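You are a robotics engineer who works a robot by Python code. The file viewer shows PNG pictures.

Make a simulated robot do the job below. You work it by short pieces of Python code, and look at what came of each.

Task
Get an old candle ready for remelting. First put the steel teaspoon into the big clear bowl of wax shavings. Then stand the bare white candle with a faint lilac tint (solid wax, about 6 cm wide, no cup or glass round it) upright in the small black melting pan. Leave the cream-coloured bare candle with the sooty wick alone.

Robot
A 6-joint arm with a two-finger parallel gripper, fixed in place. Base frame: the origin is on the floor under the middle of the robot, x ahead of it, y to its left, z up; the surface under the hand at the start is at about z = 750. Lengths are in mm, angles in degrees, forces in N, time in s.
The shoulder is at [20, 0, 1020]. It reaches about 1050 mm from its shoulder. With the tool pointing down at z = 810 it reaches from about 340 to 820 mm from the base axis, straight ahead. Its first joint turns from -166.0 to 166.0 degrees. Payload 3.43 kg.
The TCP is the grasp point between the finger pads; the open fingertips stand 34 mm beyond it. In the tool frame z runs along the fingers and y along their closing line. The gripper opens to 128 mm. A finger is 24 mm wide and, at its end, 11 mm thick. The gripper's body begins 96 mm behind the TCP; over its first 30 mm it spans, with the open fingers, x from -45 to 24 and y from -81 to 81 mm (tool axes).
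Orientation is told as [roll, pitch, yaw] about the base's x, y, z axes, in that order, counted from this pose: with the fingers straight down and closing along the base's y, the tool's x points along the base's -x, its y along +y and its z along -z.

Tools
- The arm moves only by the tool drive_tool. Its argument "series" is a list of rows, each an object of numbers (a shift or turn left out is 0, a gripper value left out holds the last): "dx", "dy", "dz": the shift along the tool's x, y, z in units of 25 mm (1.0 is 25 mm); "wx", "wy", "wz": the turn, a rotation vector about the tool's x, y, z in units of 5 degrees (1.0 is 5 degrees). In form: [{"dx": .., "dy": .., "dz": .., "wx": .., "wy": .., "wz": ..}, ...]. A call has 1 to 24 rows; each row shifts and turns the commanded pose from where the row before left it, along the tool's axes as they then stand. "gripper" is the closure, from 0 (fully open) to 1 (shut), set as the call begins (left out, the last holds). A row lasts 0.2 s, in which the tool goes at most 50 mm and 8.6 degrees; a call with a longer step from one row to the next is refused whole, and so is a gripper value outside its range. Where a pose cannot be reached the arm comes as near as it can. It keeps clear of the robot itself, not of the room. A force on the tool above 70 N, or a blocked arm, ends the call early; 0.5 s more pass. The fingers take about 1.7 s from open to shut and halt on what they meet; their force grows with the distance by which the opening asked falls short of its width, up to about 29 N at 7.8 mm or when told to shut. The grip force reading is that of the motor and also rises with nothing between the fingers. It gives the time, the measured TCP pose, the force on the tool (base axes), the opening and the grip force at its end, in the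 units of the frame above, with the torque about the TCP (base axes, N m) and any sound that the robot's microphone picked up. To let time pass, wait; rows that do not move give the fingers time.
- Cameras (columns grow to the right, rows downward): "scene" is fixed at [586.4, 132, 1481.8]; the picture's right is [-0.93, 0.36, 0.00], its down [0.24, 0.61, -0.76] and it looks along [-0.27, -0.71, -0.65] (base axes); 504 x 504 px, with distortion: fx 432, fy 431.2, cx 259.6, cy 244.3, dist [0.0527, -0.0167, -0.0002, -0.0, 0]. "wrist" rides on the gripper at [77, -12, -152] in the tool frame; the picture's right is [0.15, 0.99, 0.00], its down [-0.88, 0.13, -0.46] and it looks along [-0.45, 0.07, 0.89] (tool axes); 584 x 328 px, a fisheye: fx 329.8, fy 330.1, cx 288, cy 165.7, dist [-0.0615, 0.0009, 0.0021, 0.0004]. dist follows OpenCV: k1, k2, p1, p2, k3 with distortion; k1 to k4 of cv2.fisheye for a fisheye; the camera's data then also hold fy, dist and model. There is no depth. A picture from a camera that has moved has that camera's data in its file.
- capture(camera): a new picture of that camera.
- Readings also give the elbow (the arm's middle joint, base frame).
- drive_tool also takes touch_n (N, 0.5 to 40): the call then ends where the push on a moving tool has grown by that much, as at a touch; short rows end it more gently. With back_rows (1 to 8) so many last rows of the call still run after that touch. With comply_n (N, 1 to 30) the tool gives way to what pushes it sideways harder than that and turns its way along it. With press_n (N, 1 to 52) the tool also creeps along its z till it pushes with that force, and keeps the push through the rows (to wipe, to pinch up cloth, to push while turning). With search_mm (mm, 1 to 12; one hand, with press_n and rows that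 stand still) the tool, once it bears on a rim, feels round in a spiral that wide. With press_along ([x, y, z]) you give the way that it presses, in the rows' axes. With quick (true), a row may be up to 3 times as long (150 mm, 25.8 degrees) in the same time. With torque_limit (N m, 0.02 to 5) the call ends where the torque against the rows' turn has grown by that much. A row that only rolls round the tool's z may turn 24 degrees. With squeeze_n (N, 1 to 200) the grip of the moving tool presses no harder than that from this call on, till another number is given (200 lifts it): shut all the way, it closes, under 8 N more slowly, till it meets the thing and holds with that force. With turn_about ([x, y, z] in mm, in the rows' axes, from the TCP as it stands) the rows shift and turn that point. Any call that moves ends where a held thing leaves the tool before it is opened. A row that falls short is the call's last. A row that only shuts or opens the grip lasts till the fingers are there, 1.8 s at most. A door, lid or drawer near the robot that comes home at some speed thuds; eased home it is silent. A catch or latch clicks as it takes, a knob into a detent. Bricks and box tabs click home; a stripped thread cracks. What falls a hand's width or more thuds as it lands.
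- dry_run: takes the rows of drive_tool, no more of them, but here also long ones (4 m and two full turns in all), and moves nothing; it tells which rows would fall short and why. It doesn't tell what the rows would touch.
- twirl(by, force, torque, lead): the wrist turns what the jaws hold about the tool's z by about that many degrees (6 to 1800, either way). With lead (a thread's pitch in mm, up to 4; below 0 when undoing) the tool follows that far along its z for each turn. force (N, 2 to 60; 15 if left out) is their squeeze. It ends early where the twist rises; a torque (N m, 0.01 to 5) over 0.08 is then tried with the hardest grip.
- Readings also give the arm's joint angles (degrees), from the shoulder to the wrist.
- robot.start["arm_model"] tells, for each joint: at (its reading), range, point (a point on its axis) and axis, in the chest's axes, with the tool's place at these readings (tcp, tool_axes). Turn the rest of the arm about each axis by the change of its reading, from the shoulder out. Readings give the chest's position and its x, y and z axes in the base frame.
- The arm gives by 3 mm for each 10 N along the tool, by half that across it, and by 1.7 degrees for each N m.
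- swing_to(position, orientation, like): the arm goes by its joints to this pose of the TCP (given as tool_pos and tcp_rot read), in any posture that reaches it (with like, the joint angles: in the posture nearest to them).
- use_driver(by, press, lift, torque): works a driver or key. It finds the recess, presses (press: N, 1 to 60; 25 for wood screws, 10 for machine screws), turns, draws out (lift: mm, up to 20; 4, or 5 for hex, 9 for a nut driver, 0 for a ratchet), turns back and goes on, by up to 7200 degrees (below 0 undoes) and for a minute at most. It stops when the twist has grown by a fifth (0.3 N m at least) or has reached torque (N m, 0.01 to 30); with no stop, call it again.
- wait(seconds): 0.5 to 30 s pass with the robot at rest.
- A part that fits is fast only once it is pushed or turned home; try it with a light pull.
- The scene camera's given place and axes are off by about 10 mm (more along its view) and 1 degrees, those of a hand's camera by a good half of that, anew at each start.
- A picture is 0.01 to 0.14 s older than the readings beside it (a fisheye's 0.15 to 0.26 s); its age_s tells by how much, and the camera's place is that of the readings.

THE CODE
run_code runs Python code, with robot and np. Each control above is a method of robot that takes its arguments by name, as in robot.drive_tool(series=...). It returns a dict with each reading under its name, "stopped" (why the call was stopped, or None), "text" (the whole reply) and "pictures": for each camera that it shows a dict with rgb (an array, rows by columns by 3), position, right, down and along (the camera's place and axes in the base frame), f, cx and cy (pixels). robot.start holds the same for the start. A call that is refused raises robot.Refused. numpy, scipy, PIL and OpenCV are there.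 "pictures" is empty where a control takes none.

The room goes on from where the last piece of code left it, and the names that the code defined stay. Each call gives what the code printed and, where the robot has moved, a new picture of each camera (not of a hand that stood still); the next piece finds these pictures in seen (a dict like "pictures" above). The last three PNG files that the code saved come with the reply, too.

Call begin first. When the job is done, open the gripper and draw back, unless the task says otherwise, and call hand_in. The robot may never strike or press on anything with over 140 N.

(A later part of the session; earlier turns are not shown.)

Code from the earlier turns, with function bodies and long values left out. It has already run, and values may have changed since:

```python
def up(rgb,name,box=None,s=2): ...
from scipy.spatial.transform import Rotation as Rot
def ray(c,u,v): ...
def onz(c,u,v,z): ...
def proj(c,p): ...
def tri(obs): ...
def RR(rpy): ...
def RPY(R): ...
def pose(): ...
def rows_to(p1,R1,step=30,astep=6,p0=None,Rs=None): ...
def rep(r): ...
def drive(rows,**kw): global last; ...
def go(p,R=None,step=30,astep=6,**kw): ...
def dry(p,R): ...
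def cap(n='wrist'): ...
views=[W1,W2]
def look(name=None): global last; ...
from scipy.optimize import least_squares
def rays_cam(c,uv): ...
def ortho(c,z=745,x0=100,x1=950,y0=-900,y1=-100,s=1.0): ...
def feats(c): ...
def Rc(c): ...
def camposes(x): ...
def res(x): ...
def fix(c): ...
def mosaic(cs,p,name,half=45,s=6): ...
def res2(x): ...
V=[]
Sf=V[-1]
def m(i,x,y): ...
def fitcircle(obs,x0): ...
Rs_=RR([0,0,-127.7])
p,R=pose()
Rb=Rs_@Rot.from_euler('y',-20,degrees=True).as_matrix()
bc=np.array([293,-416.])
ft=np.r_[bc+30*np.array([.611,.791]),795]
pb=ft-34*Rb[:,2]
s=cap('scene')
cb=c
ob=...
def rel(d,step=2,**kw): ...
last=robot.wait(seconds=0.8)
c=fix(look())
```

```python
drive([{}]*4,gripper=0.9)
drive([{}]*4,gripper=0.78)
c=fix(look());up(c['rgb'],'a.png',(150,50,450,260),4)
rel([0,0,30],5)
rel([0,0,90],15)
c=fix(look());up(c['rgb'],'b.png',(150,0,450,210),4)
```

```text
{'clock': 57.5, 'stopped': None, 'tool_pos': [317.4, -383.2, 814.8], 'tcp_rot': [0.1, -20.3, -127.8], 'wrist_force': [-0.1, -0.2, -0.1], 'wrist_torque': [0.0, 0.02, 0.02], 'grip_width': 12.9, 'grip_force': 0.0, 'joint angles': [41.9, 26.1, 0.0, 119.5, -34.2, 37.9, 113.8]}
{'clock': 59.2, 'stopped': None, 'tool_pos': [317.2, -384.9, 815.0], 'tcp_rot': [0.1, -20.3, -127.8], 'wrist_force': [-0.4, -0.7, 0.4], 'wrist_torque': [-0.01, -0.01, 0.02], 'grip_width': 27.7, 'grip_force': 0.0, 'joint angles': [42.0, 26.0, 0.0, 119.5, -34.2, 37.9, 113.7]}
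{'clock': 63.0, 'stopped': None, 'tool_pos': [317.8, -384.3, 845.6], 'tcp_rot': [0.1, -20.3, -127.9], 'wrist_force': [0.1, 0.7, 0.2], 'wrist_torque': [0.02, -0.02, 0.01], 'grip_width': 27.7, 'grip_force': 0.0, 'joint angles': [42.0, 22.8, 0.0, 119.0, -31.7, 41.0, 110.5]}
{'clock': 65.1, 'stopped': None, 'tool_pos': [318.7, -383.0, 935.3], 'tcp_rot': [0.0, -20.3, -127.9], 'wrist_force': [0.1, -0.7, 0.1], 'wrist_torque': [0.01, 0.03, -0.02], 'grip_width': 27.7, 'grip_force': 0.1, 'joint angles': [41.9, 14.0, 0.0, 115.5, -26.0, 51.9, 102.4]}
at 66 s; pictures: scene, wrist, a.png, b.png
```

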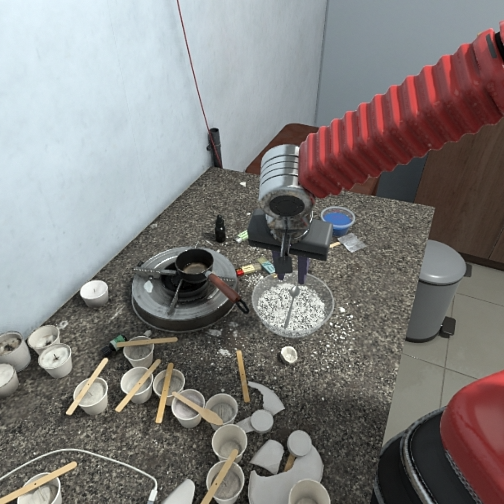

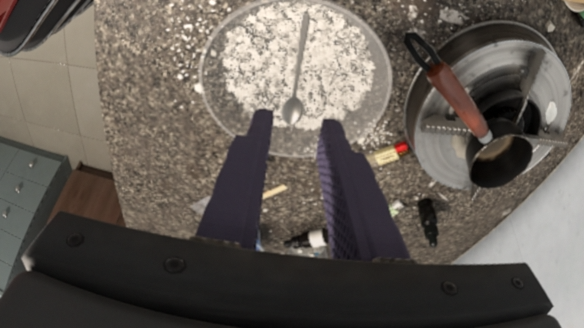

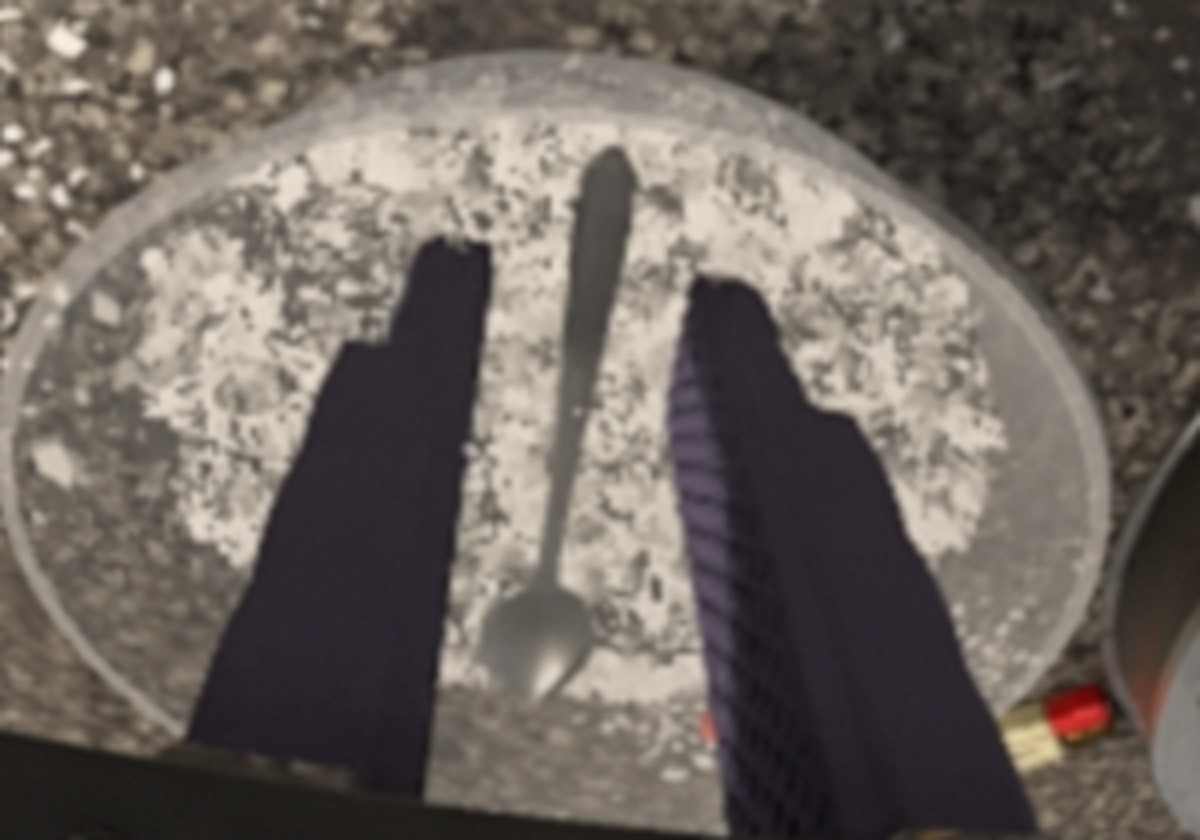

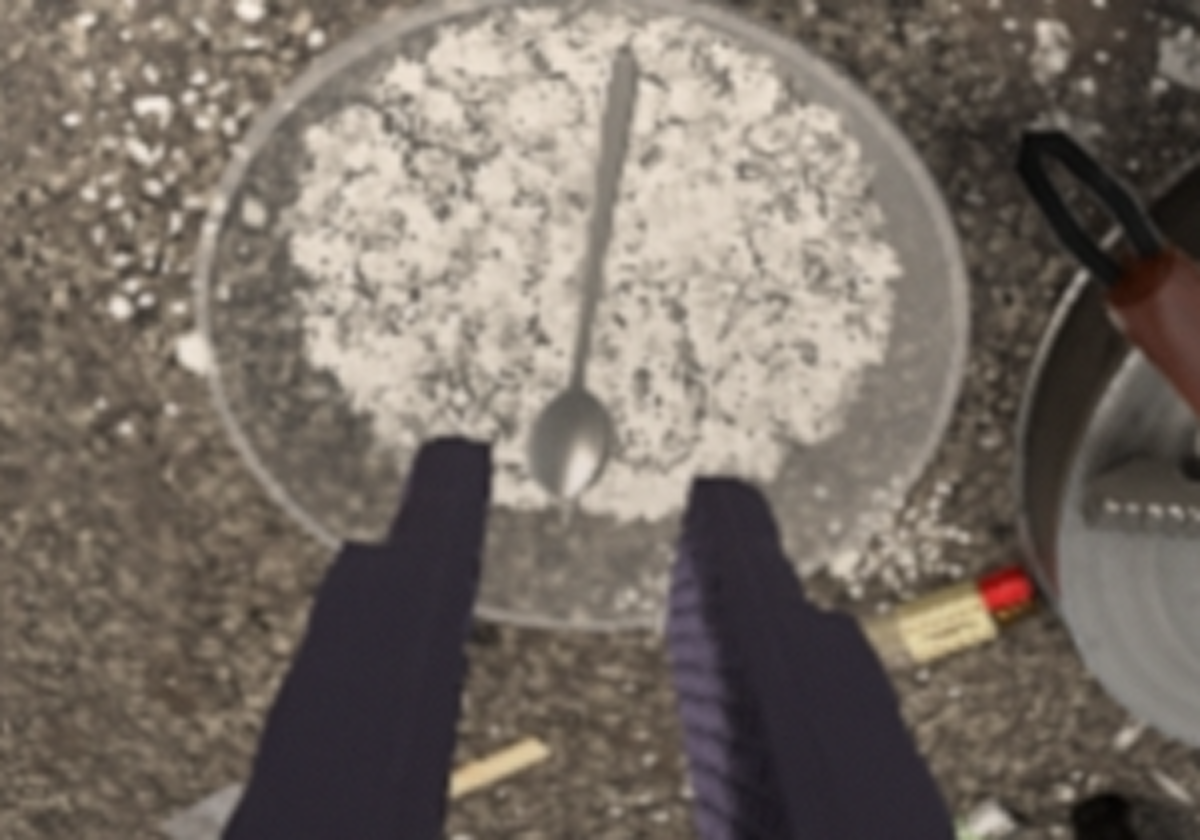

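```python
hv=[fix(v) for v in views[6:]]
print(len(hv))
cs=[V[1],V[3],V[6],hv[0],hv[1],Sf]
mosaic(cs,[682,-608,775],'a.png',35,7)
print(tri([(V[3],203.5,219.5),(V[6],476,66),(Sf,94.5,291.5),(hv[1],510,115)]))
```

```text
9
origin 284 206
origin 175 186
origin 437 23
origin 446 51
origin 473 69
origin 58 260
(array([ 679.3, -617.1,  777.9]), [array([-0.2, -0.3]), array([-1.2, -0.6]), array([-0.9, -0.7]), array([-0.4, -0.5])])
at 66 s; pictures: a.png
```

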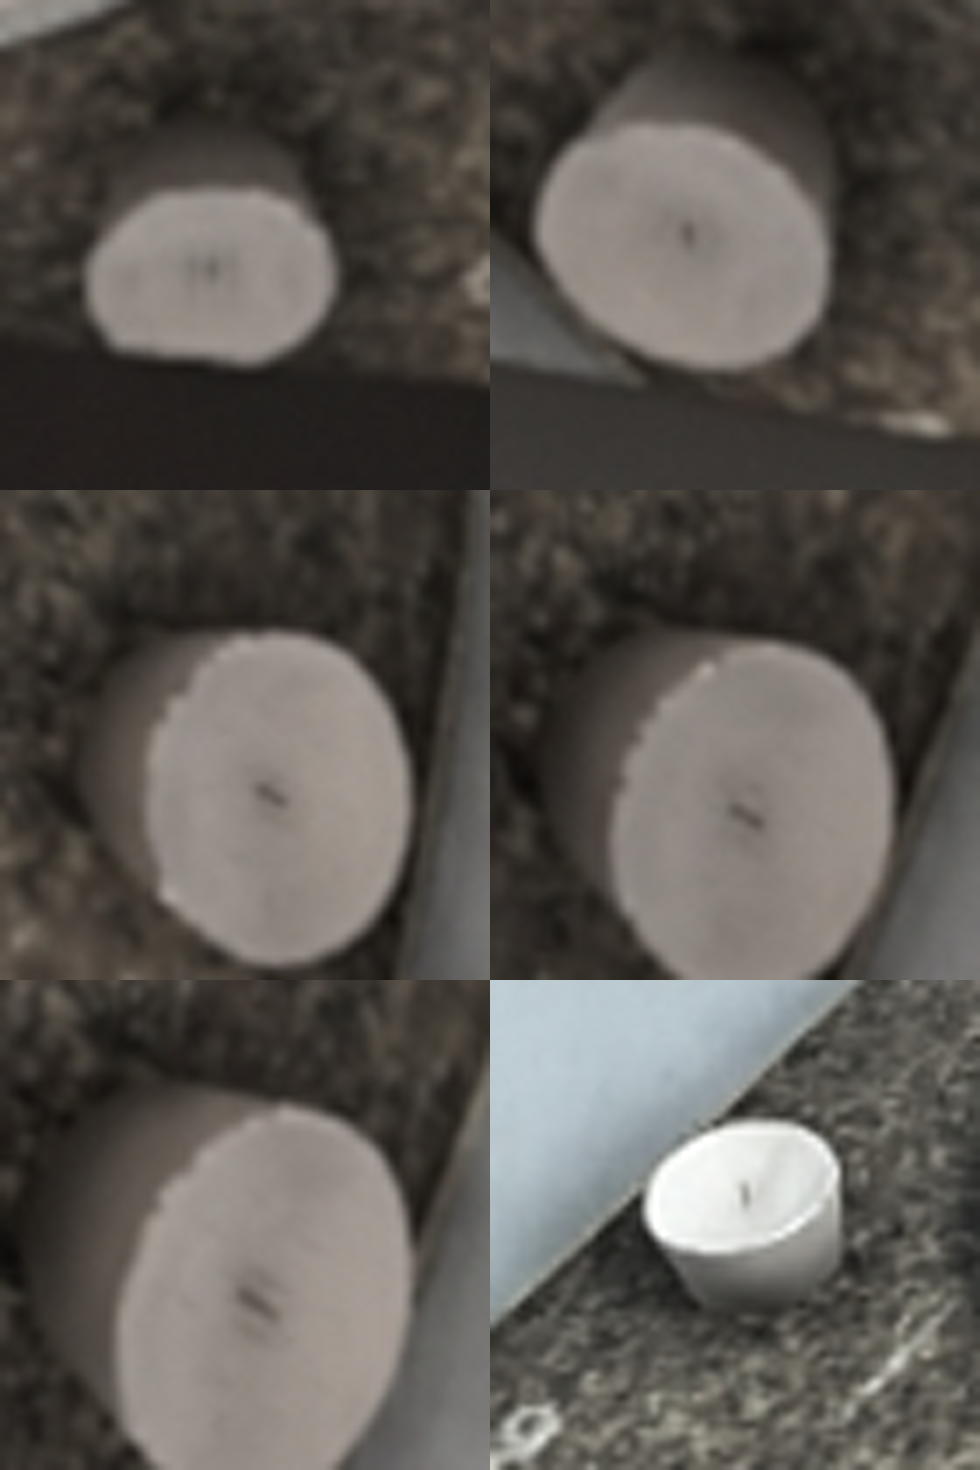

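```python
o2=[(284,206),(175,186),(437,23),(446,51),(473,69),(58,260)]
def m2(x,y):
    i=int(y//490)*2+int(x//490);return (cs[i],o2[i][0]+(x%490+.5)/7-.5,o2[i][1]+(y%490+.5)/7-.5)
top=[m2(*q) for q in [(86,275),(336,272),(210,187),(130,212),(300,208),(536,230),(670,123),(829,260),(730,370),(590,325),(780,175),(146,800),(275,631),(412,805),(280,967),(370,680),(185,700),(612,840),(770,642),(894,800),(860,930),(665,710),(116,1340),(295,1106),(411,1250),(175,1190),(370,1420),(644,1205),(770,1120),(839,1165),(720,1253),(800,1225),(690,1143)]]
ct=fitcircle(top,[679,-617,785,30]);print('top',ct)
bot=[m2(*q) for q in [(205,115),(125,160),(290,155),(715,47),(640,75),(810,100),(78,760),(110,675),(105,845),(545,750),(590,665),(565,830),(20,1250),(75,1125),(45,1325),(740,1310),(800,1295),(835,1262),(700,1298)]]
print('bot',least_squares(lambda x:[np.linalg.norm(onz(c,u,v,748)[:2]-x[:2])-x[2] for c,u,v in bot],[679,-617,25]).x)
wl=np.array([onz(c,u,v,748) for c,u,v in [m2(495,1320),m2(860,985),m2(470,500),m2(402,960),m2(640,383),m2(495,235),(Sf,213,168),(Sf,30,336)]])
print(wl)
d=np.linalg.svd(wl[:,:2]-wl[:,:2].mean(0))[2];nw=d[1]*np.sign(d[1][0]);print(nw*100,wl[:,:2]@nw,ct[0][:2]@nw)
cc=ct[0][:2];yaw=np.degrees(np.arctan2(cc[1],cc[0]-20));print(yaw)
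for t in [15,20,25,30,35,40]:
    R=RR([0,-t,yaw]);p=np.r_[cc,778]-26*R[:,2]
    print(t,p,R[:,2]*100);r=robot.dry_run(series=rows_to(p,R,1000,90));print(r['text'])
```

```text
top (array([ 678.9, -618. ,  782.9,   28.7]), array([ 0.1,  0.8,  0.1,  0.1,  1. ,  0.3, -0.2,  0. ,  1.2,  0.8, -0.8,
       -0.6,  0.5,  0.3,  0.1,  0.1, -2.3,  0.4, -0.4, -0.6,  1. , -2. ,
        0.9,  1.5, -0.9, -0.1, -1.8, -0.6,  0.3,  1. ,  0.3,  0.2, -0.8]))
bot [ 678.  -617.2   21.9]
[[  758.8  -621.9   748. ]
 [  635.6  -742.8   748. ]
 [  766.6  -613.2   748. ]
 [  700.9  -679.    748. ]
 [  746.2  -635.5   748. ]
 [  711.8  -667.3   748. ]
 [  268.3 -1091.    748. ]
 [  814.   -562.2   748. ]]
[ 69.3 -72.1] [974.2 975.9 973.3 975.3 975.3 974.3 972.4 969.4] 916.035362525513
-43.1665843730523
15 [ 674.  -613.4  803.1] [ 18.9 -17.7 -96.6]
would fall short: row 1 (row 1: the arm is stretched; short by 28.0 mm and 5.0 degrees; no clear posture reaches the last pose from here; it does with the tool turned by [-20.0, -22.0, 0.0] degrees about the base axes)
20 [ 672.4 -611.9  802.4] [ 24.9 -23.4 -94. ]
would fall short: row 1 (row 1: the arm is stretched; short by 4.0 mm and 1.0 degrees; no clear posture reaches the last pose from here; it does with the tool turned by [0.0, -29.0, 7.0] degrees about the base axes)
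25 [ 670.9 -610.5  801.6] [ 30.8 -28.9 -90.6]
every row is in reach
30 [ 669.4 -609.1  800.5] [ 36.5 -34.2 -86.6]
every row is in reach
35 [ 668.  -607.8  799.3] [ 41.8 -39.2 -81.9]
every row is in reach
40 [ 666.7 -606.6  797.9] [ 46.9 -44.  -76.6]
every row is in reach
at 66 s; pictures: scene, wrist
```

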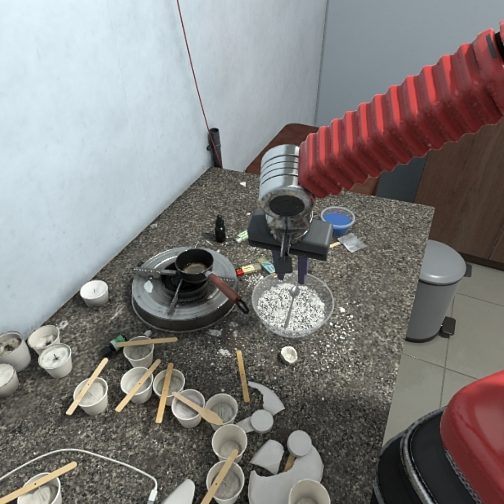

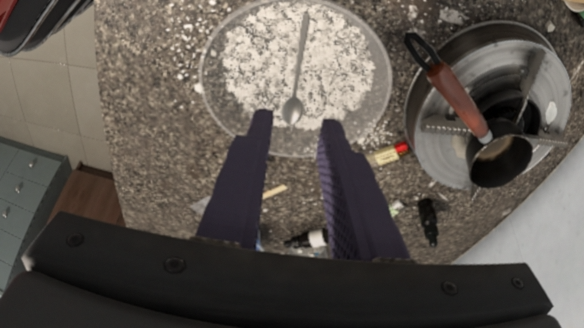

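```python
go([330,-400,985],Rb,step=20,gripper=0.0)
pc=np.array([460.5,-569.])
pv=[]
def view_pan(yaw,tilt,z,off=0):
    R=RR([0,-tilt,yaw]); d=np.array([np.cos(np.radians(yaw)),np.sin(np.radians(yaw))])
    p=np.r_[pc+off*d,z]
    go([p[0],p[1],max(z,pose()[0][2])],R,step=25,astep=6)
    if pose()[0][2]>z+5: go(p,R,step=15)
    c=fix(look());pv.append(c);return c
view_pan(-135,0,915,0)
view_pan(-90,0,915,10)
view_pan(-45,0,915,30)
view_pan(-45,28,915,-35)
mosaic(pv,[460.5,-569,825],'a.png',75,4)
```

```text
{'clock': 67.2, 'stopped': None, 'tool_pos': [329.6, -401.1, 986.4], 'tcp_rot': [-0.1, -19.8, -127.5], 'wrist_force': [-1.0, -0.3, -1.6], 'wrist_torque': [0.03, -0.05, 0.0], 'grip_width': 105.0, 'grip_force': 1.1, 'joint angles': [42.7, 13.0, 0.0, 108.6, -23.2, 58.8, 97.0]}
{'clock': 69.6, 'stopped': None, 'tool_pos': [458.1, -568.5, 983.8], 'tcp_rot': [0.0, -0.1, -134.8], 'wrist_force': [0.2, -0.3, -0.4], 'wrist_torque': [0.01, 0.0, -0.03], 'grip_width': 127.9, 'grip_force': 0.1, 'joint angles': [52.3, 45.9, 0.0, 54.2, -0.1, 79.8, 82.5]}
{'clock': 71.1, 'stopped': None, 'tool_pos': [462.4, -567.9, 916.4], 'tcp_rot': [0.2, -0.1, -134.8], 'wrist_force': [0.1, 0.5, 0.5], 'wrist_torque': [0.02, -0.05, 0.04], 'grip_width': 127.9, 'grip_force': 0.2, 'joint angles': [52.1, 48.3, 0.0, 59.7, -0.1, 71.8, 82.8]}
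{'clock': 73.8, 'stopped': None, 'tool_pos': [460.6, -581.6, 916.6], 'tcp_rot': [0.0, 0.4, -90.5], 'wrist_force': [-0.6, 0.6, -0.4], 'wrist_torque': [0.0, -0.02, -0.01], 'grip_width': 127.9, 'grip_force': 0.1, 'joint angles': [52.9, 50.6, 0.0, 55.5, 0.2, 74.2, 37.6]}
{'clock': 76.5, 'stopped': None, 'tool_pos': [480.7, -588.5, 917.9], 'tcp_rot': [0.1, -0.2, -45.4], 'wrist_force': [0.5, 0.2, 0.5], 'wrist_torque': [-0.02, 0.01, 0.01], 'grip_width': 127.9, 'grip_force': 0.0, 'joint angles': [52.0, 54.2, 0.0, 48.8, 0.2, 76.9, -6.7]}
{'clock': 79.3, 'stopped': None, 'tool_pos': [436.9, -542.4, 917.6], 'tcp_rot': [0.3, -28.0, -45.1], 'wrist_force': [-0.6, -0.3, -0.6], 'wrist_torque': [-0.04, 0.0, -0.02], 'grip_width': 127.9, 'grip_force': 0.1, 'joint angles': [54.1, 28.4, 0.0, 98.9, 10.7, 25.5, -17.7]}
origin 217 34
origin 220 18
origin 222 -6
origin 218 11
at 80 s; pictures: scene, wrist, a.png
```

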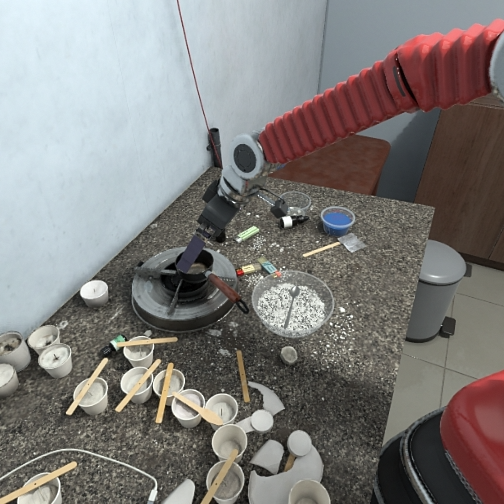

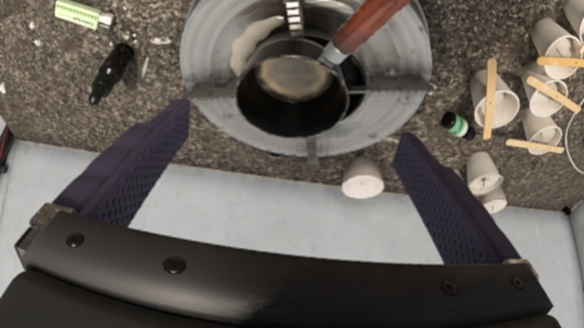

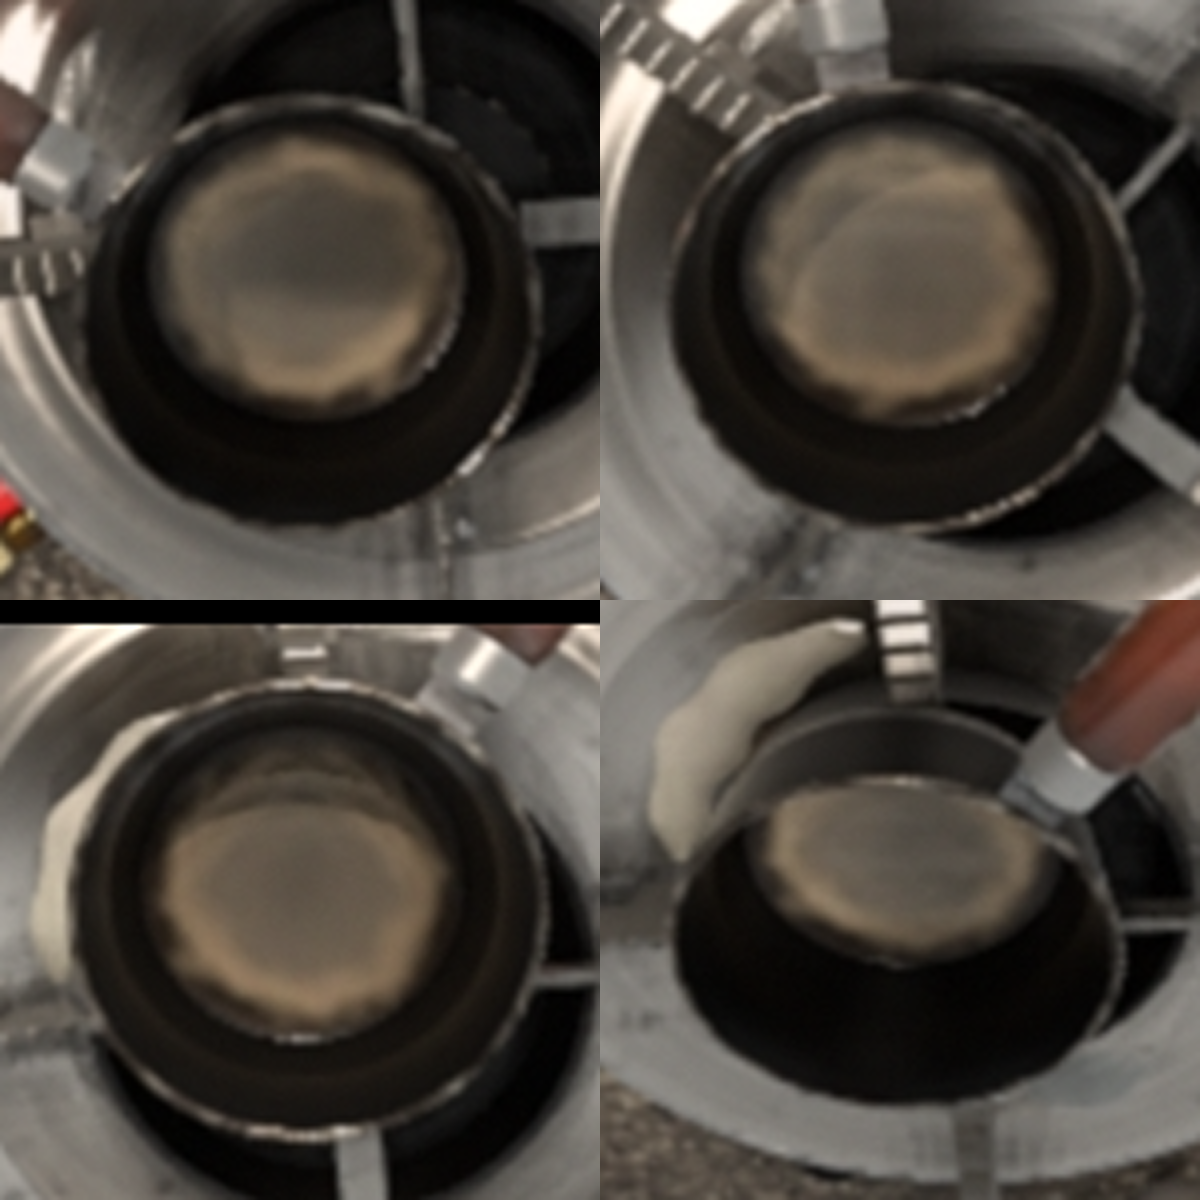

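```python
o3=[(217,34),(220,18),(222,-6),(218,11)]
def m3(x,y):
    i=int(y//600)*2+int(x//600);return (pv[i],o3[i][0]+(x%600+.5)/4-.5,o3[i][1]+(y%600+.5)/4-.5)
rim3=[m3(*q) for q in [(320,100),(200,127),(122,192),(85,330),(130,455),(300,524),(470,465),(535,320),(480,180),(880,87),(760,132),(685,228),(672,320),(730,450),(920,528),(1020,498),(1134,320),(1080,155),(310,683),(160,735),(72,900),(150,1083),(310,1135),(460,1083),(543,910),(490,775),(890,783),(760,810),(675,935),(750,1060),(910,1104),(1060,1060),(1116,960)]]
print('rim',fitcircle(rim3,[460,-569,840,41]))
fl3=[m3(*q) for q in [(150,270),(465,270),(440,350),(310,420),(200,380),(740,270),(1058,275),(970,412),(890,424),(790,385),(300,1040),(200,1000),(150,890),(460,880),(410,990),(900,963),(790,920),(750,850),(1020,915),(1055,865)]]
print('floor',fitcircle(fl3,[460,-569,808,33]))
c=pv[3]
print('base outer',[onz(*m3(x,y),z) for x,y in [(900,710)] for z in (800,805,810)])
up(c['rgb'],'a.png',(322,140,402,210),12)
th=np.linspace(0,2*np.pi,9)[:-1]
print(proj(c,np.c_[679+28.7*np.cos(th),-618+28.7*np.sin(th),np.full(8,783)]))
```

```text
rim (array([ 461. , -568.6,  840.9,   40.3]), array([ 0. , -0.7, -0.8, -1.6,  0.3, -0.7,  1.1,  1.2,  0.1,  0.8,  0.8,
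        0.6, -0. , -1.2, -1. , -0.9, -0.2,  1.6,  1. ,  0.3, -0. ,  0.2,
       -0.7, -0.1,  0.5, -0. , -0.7,  0.1,  0.5,  1.1,  0. , -0.5, -1.2]))
floor (array([ 460.9, -569.7,  808.3,   30.7]), array([ 0.2,  1.8,  1.2,  0.3, -0. ,  0.9,  0.5, -0.4, -1.2, -0.2,  0.1,
       -1.1, -1.9,  1. , -0.6,  0.8,  0.7,  0.5, -2.1, -0.6]))
base outer [array([ 437.2, -553.8,  800. ]), array([ 434.8, -551.6,  805. ]), array([ 432.5, -549.4,  810. ])]
[[372.  196.4]
 [382.7 189.7]
 [382.5 181.1]
 [370.2 175.6]
 [353.2 177.1]
 [342.6 184.5]
 [344.5 193. ]
 [356.6 197.6]]
at 80 s; pictures: a.png
```

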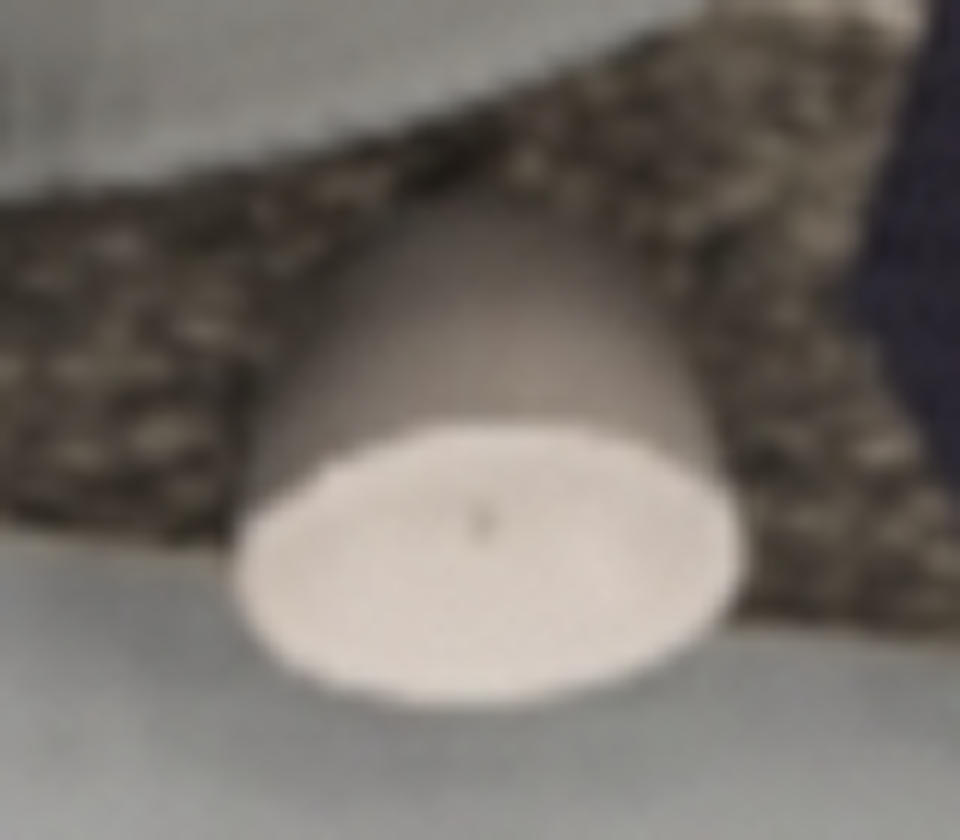

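```python
Rg=RR([0,-25,-44]);Pt=np.array([4,0,29.])
ctop=np.array([679,-618,783.])
pg=ctop-Rg@Pt;print(pg)
go([470,-545,950],Rg,step=20,gripper=0.3)
pre=pg-130*Rg[:,2];print(pre)
dry(pre+[0,0,20],Rg)
go(pre+[0,0,20],Rg,step=20)
c1=fix(look())
go(pg-60*Rg[:,2],Rg,step=10,touch_n=5)
c2=fix(look('b.png'))
mosaic([c1,c2],ctop-[0,0,12],'a.png',60,6)
```

```text
[ 672.8 -612.   811. ]
{'clock': 81.2, 'stopped': None, 'tool_pos': [469.9, -546.4, 950.7], 'tcp_rot': [-0.5, -24.8, -43.8], 'wrist_force': [-0.3, 0.1, -0.1], 'wrist_torque': [-0.04, -0.03, 0.0], 'grip_width': 105.4, 'grip_force': 0.0, 'joint angles': [51.6, 30.0, 0.0, 90.0, 4.9, 35.3, -11.0]}
[ 633.3 -573.8  928.8]
every row is in reach
{'clock': 84.0, 'stopped': None, 'tool_pos': [633.4, -575.2, 946.8], 'tcp_rot': [0.3, -25.1, -44.1], 'wrist_force': [0.1, 0.0, -0.1], 'wrist_torque': [-0.03, 0.05, -0.01], 'grip_width': 89.8, 'grip_force': 0.1, 'joint angles': [43.2, 51.1, 0.0, 53.6, -0.1, 50.1, 0.9]}
{'clock': 88.7, 'stopped': None, 'tool_pos': [653.6, -595.0, 866.5], 'tcp_rot': [-0.2, -24.9, -44.0], 'wrist_force': [-0.1, 0.2, -0.1], 'wrist_torque': [-0.05, -0.03, 0.0], 'grip_width': 89.8, 'grip_force': 0.1, 'joint angles': [43.0, 61.0, 0.0, 46.7, -0.7, 47.4, 1.2]}
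origin 234 4
origin 236 30
at 89 s; pictures: scene, wrist, b.png, a.png
```

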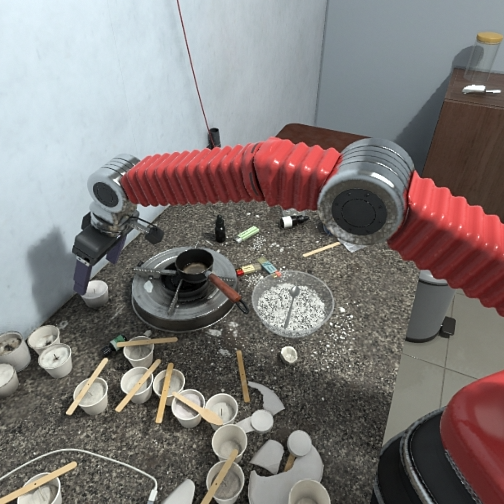

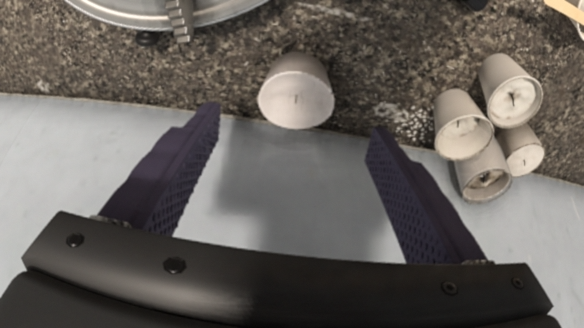

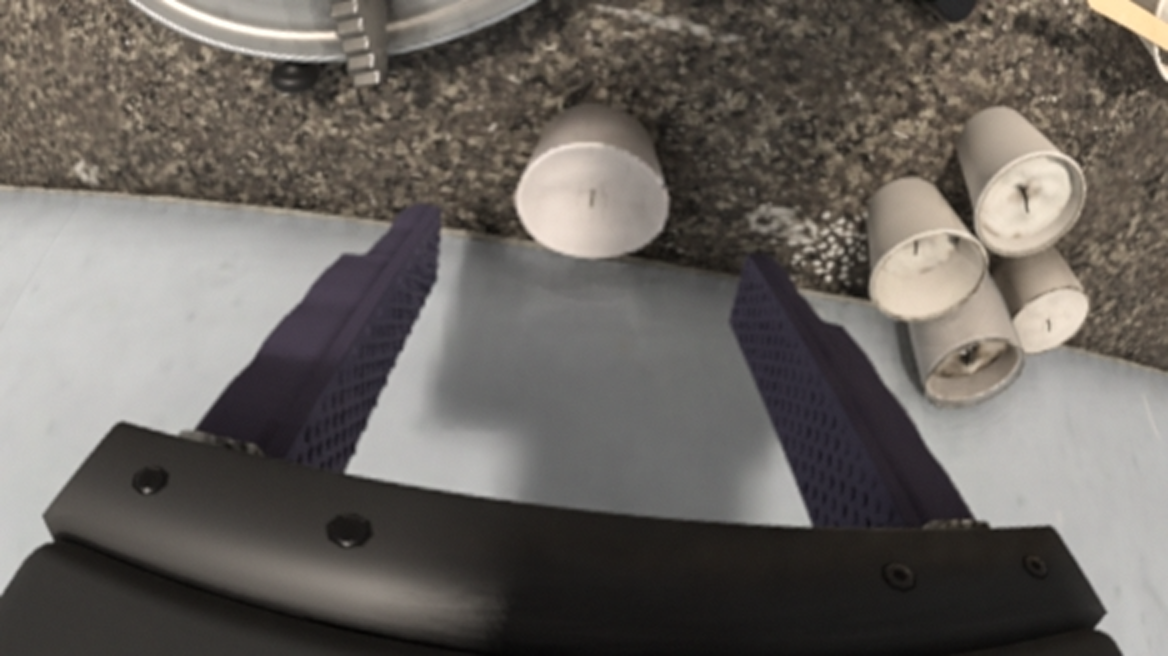

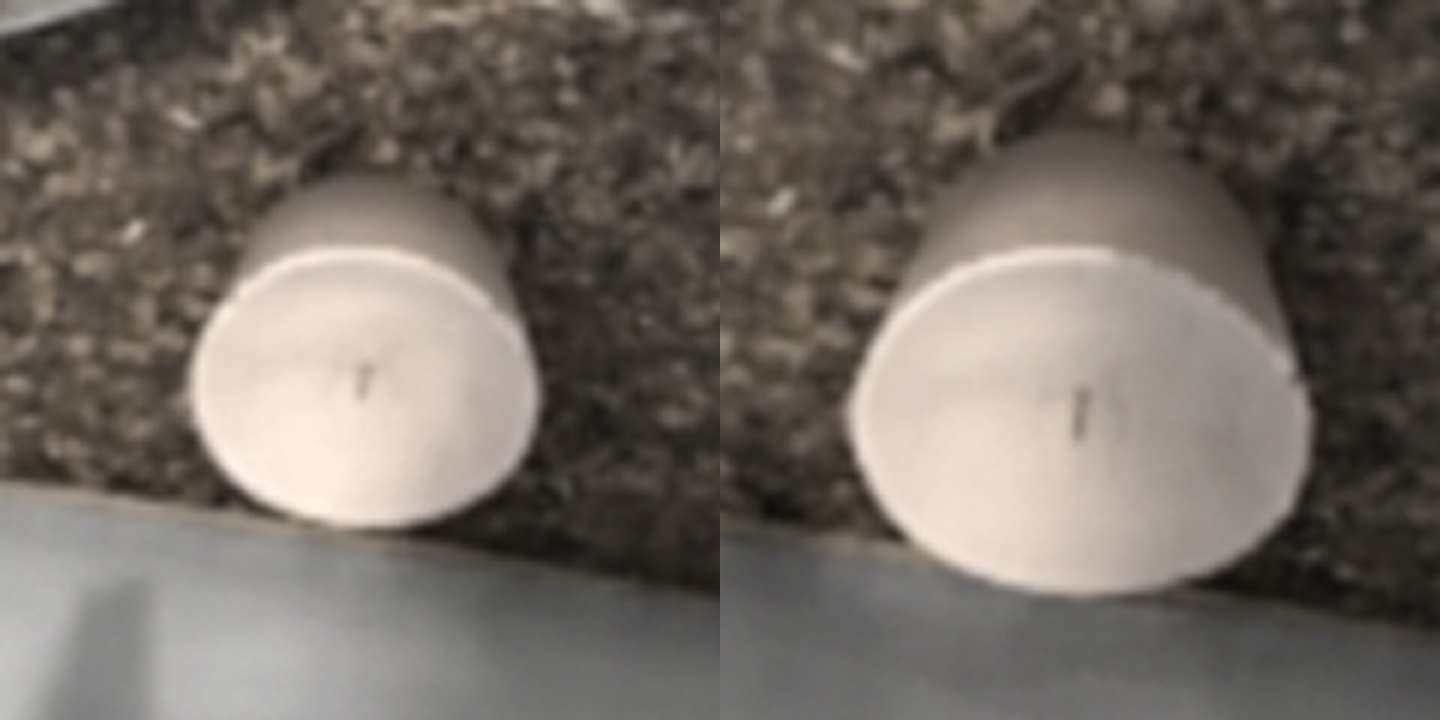

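```python
def m4(x,y):
    i=int(x//720);o=[(234,4),(236,30)][i];return ([c1,c2][i],o[0]+(x%720+.5)/6-.5,o[1]+(y+.5)/6-.5)
t4=[m4(*q) for q in [(190,380),(240,293),(355,246),(480,288),(541,395),(490,488),(370,528),(240,480),(850,415),(920,293),(1075,246),(1220,293),(1312,425),(1250,543),(1085,596),(915,535)]]
print(fitcircle(t4,[679,-618,783,29]));print(fitcircle(t4+top,[679,-618,783,29])[0])
ct=fitcircle(t4+top,[679,-618,783,29])[0]
ctop=ct[:3].copy();pg=ctop-Rg@Pt;print(pg)
go(pg-20*Rg[:,2],Rg,step=6,touch_n=4)
last=robot.wait(seconds=0.5)
go(pg,Rg,step=3,touch_n=4)
c3=fix(look());rep(last)
def totool(p): 
    tp,tR=pose();return tR.T@(np.array(p)-tp)
print(totool(ctop))
up(c3['rgb'],'a.png',(200,50,400,200),6)
up(cap('scene')['rgb'],'b.png',(50,245,140,325),12)
```

```text
(array([ 668.9, -608.9,  800.6,   26.2]), array([ 0.2, -0.4,  0.9,  0.4,  0.9,  0.2,  0.3, -0.2,  0.2, -0.2, -0.1,
       -1. , -0.4, -0.7,  0. , -0. ]))
[ 678.8 -617.5  783.5   28.5]
[ 672.6 -611.5  811.5]
{'clock': 91.4, 'stopped': None, 'tool_pos': [668.8, -605.0, 830.9], 'tcp_rot': [0.1, -25.0, -43.9], 'wrist_force': [-0.7, 0.6, -1.2], 'wrist_torque': [0.02, -0.01, -0.03], 'grip_width': 89.8, 'grip_force': 0.0, 'joint angles': [42.9, 67.6, 0.0, 38.8, -0.6, 48.5, 1.4]}
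{'clock': 93.7, 'stopped': None, 'tool_pos': [674.1, -610.3, 809.4], 'tcp_rot': [0.0, -25.0, -44.0], 'wrist_force': [0.2, 0.1, -0.6], 'wrist_torque': [-0.01, -0.01, 0.02], 'grip_width': 89.8, 'grip_force': 0.0, 'joint angles': [43.0, 71.4, 0.0, 34.3, -0.5, 49.3, 1.3]}
{'clock': 94.3, 'stopped': None, 'tool_pos': [674.0, -610.4, 809.5], 'tcp_rot': [0.1, -25.0, -44.1], 'wrist_force': [-0.1, 0.2, -0.4], 'wrist_torque': [0.0, -0.04, 0.02], 'grip_width': 89.8, 'grip_force': 0.1, 'joint angles': [43.0, 71.3, 0.0, 34.4, -0.5, 49.2, 1.3]}
[ 3.4 -1.8 27.1]
at 94 s; pictures: scene, wrist, a.png, b.png
```

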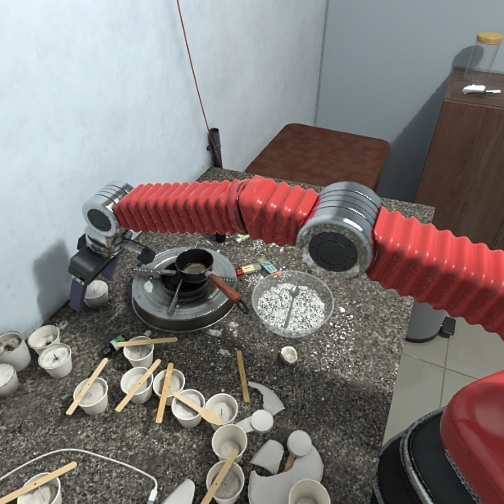

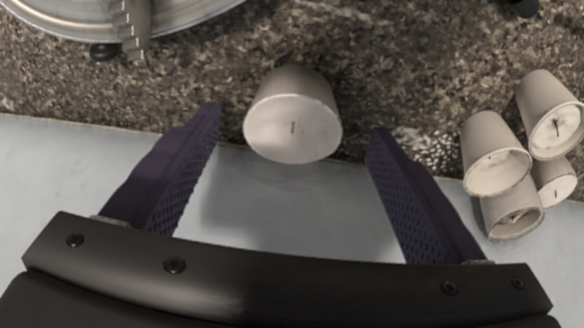

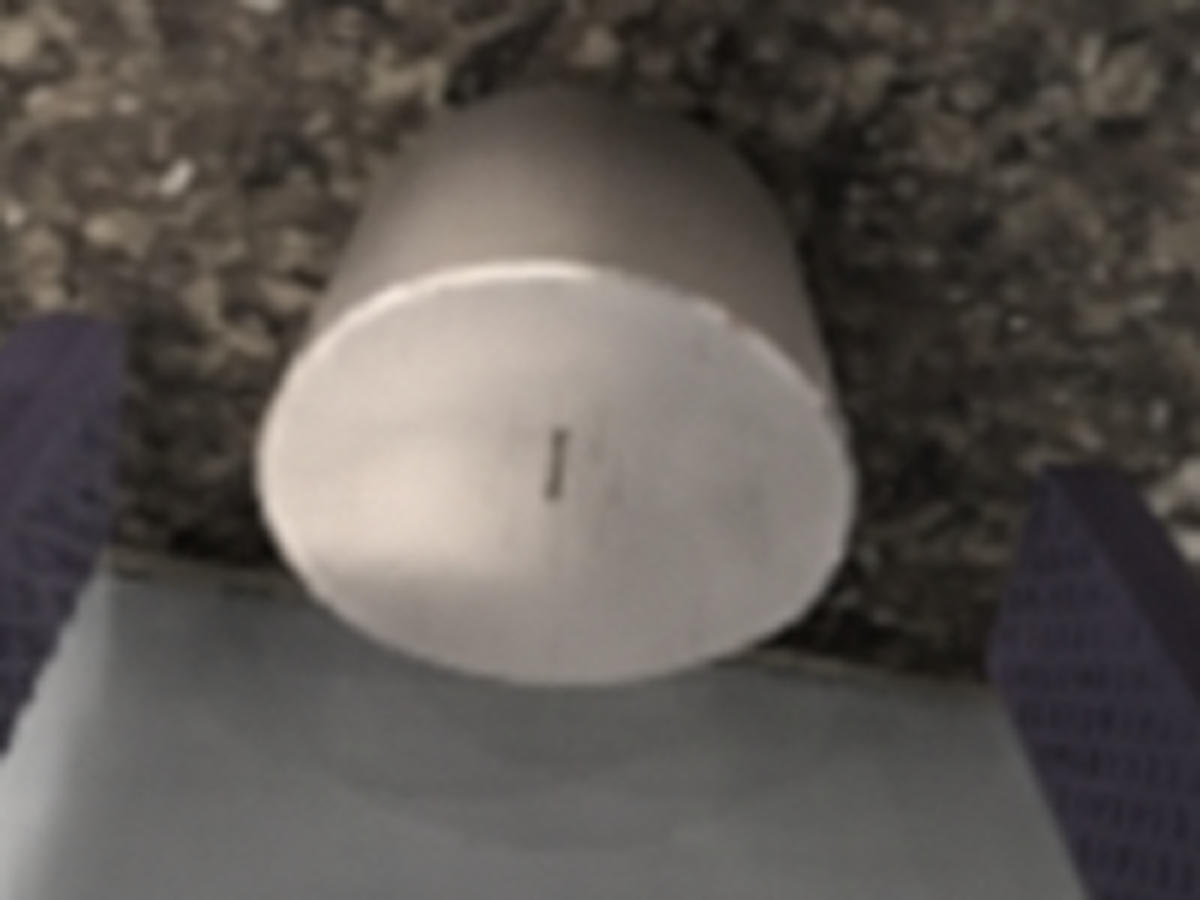

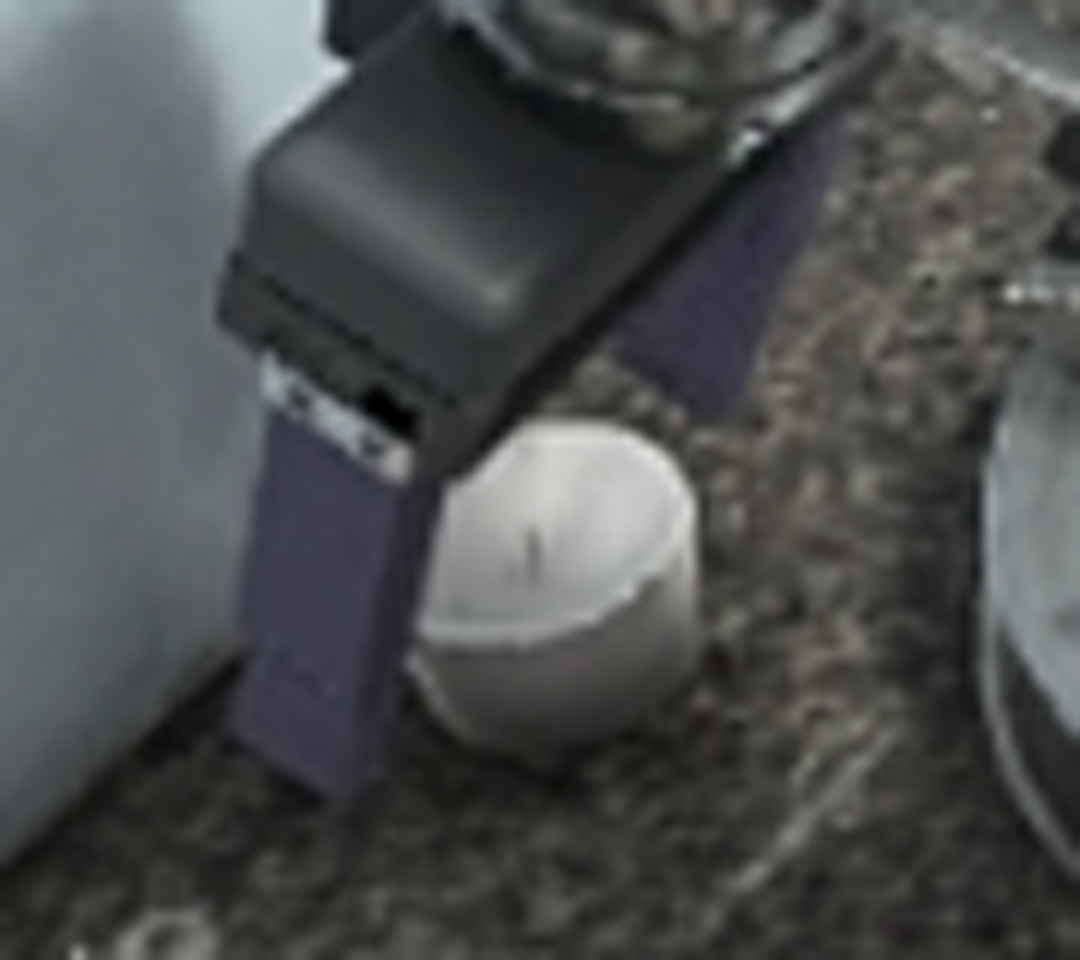

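```python
tp,tR=pose()
for q in [(12,-45,34),(-12,-45,34),(12,56,34),(-12,56,34)]:
    print(q,(proj(Sf,tp+tR@np.array(q))-[50,245]+.5)*12,(proj(c3,tp+tR@np.array(q))-[200,50]+.5)*6)
go(tp+tR@np.array([0,-1.8,-1.0]),tR,step=2)
last=robot.wait(seconds=0.6);rep(last);print(totool(ctop))
drive([{}]*3,gripper=0.48)
drive([{}]*8,gripper=1.0,squeeze_n=12)
c4=fix(look());rep(last);print(totool(ctop))
up(c4['rgb'],'a.png',(200,50,400,200),6)
up(cap('scene')['rgb'],'b.png',(50,245,140,325),12)
```

```text
(12, -45, 34) [710.4 424.9] [127.2 322.9]
(-12, -45, 34) [604.  354.7] [108.6 548.9]
(12, 56, 34) [339.6 797.3] [1133.6  480.9]
(-12, 56, 34) [224.2 721.8] [1073.2  690.4]
{'clock': 95.1, 'stopped': None, 'tool_pos': [672.6, -611.1, 811.8], 'tcp_rot': [0.1, -25.0, -44.1], 'wrist_force': [-0.4, 0.9, -0.7], 'wrist_torque': [-0.01, 0.0, 0.0], 'grip_width': 89.8, 'grip_force': 0.1, 'joint angles': [43.1, 71.1, 0.0, 34.7, -0.5, 49.1, 1.2]}
{'clock': 95.7, 'stopped': None, 'tool_pos': [672.6, -611.0, 811.6], 'tcp_rot': [0.1, -25.0, -44.1], 'wrist_force': [-0.5, -0.3, -1.2], 'wrist_torque': [0.0, 0.01, 0.02], 'grip_width': 89.8, 'grip_force': 0.0, 'joint angles': [43.1, 71.1, 0.0, 34.7, -0.5, 49.1, 1.2]}
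[ 3.7 -0.4 29.2]
{'clock': 97.4, 'stopped': None, 'tool_pos': [672.1, -613.1, 810.4], 'tcp_rot': [-0.1, -25.0, -44.1], 'wrist_force': [-0.2, -0.1, -0.9], 'wrist_torque': [-0.01, 0.02, 0.02], 'grip_width': 66.8, 'grip_force': 0.1, 'joint angles': [43.1, 71.4, 0.0, 34.1, -0.5, 49.5, 1.1]}
{'clock': 100.2, 'stopped': None, 'tool_pos': [672.8, -611.7, 811.0], 'tcp_rot': [-0.1, -25.0, -44.1], 'wrist_force': [0.3, 0.3, 1.9], 'wrist_torque': [-0.02, -0.01, 0.02], 'grip_width': 55.9, 'grip_force': 9.9, 'joint angles': [43.1, 71.4, 0.0, 34.1, -0.6, 49.5, 1.2]}
{'clock': 100.8, 'stopped': None, 'tool_pos': [672.8, -611.7, 811.0], 'tcp_rot': [-0.1, -25.0, -44.1], 'wrist_force': [-0.7, 0.8, 2.2], 'wrist_torque': [0.05, -0.01, 0.0], 'grip_width': 55.9, 'grip_force': 10.1, 'joint angles': [43.1, 71.4, 0.0, 34.1, -0.6, 49.5, 1.2]}
[ 4.   0.  28.4]
at 101 s; pictures: scene, wrist, a.png, b.png
```

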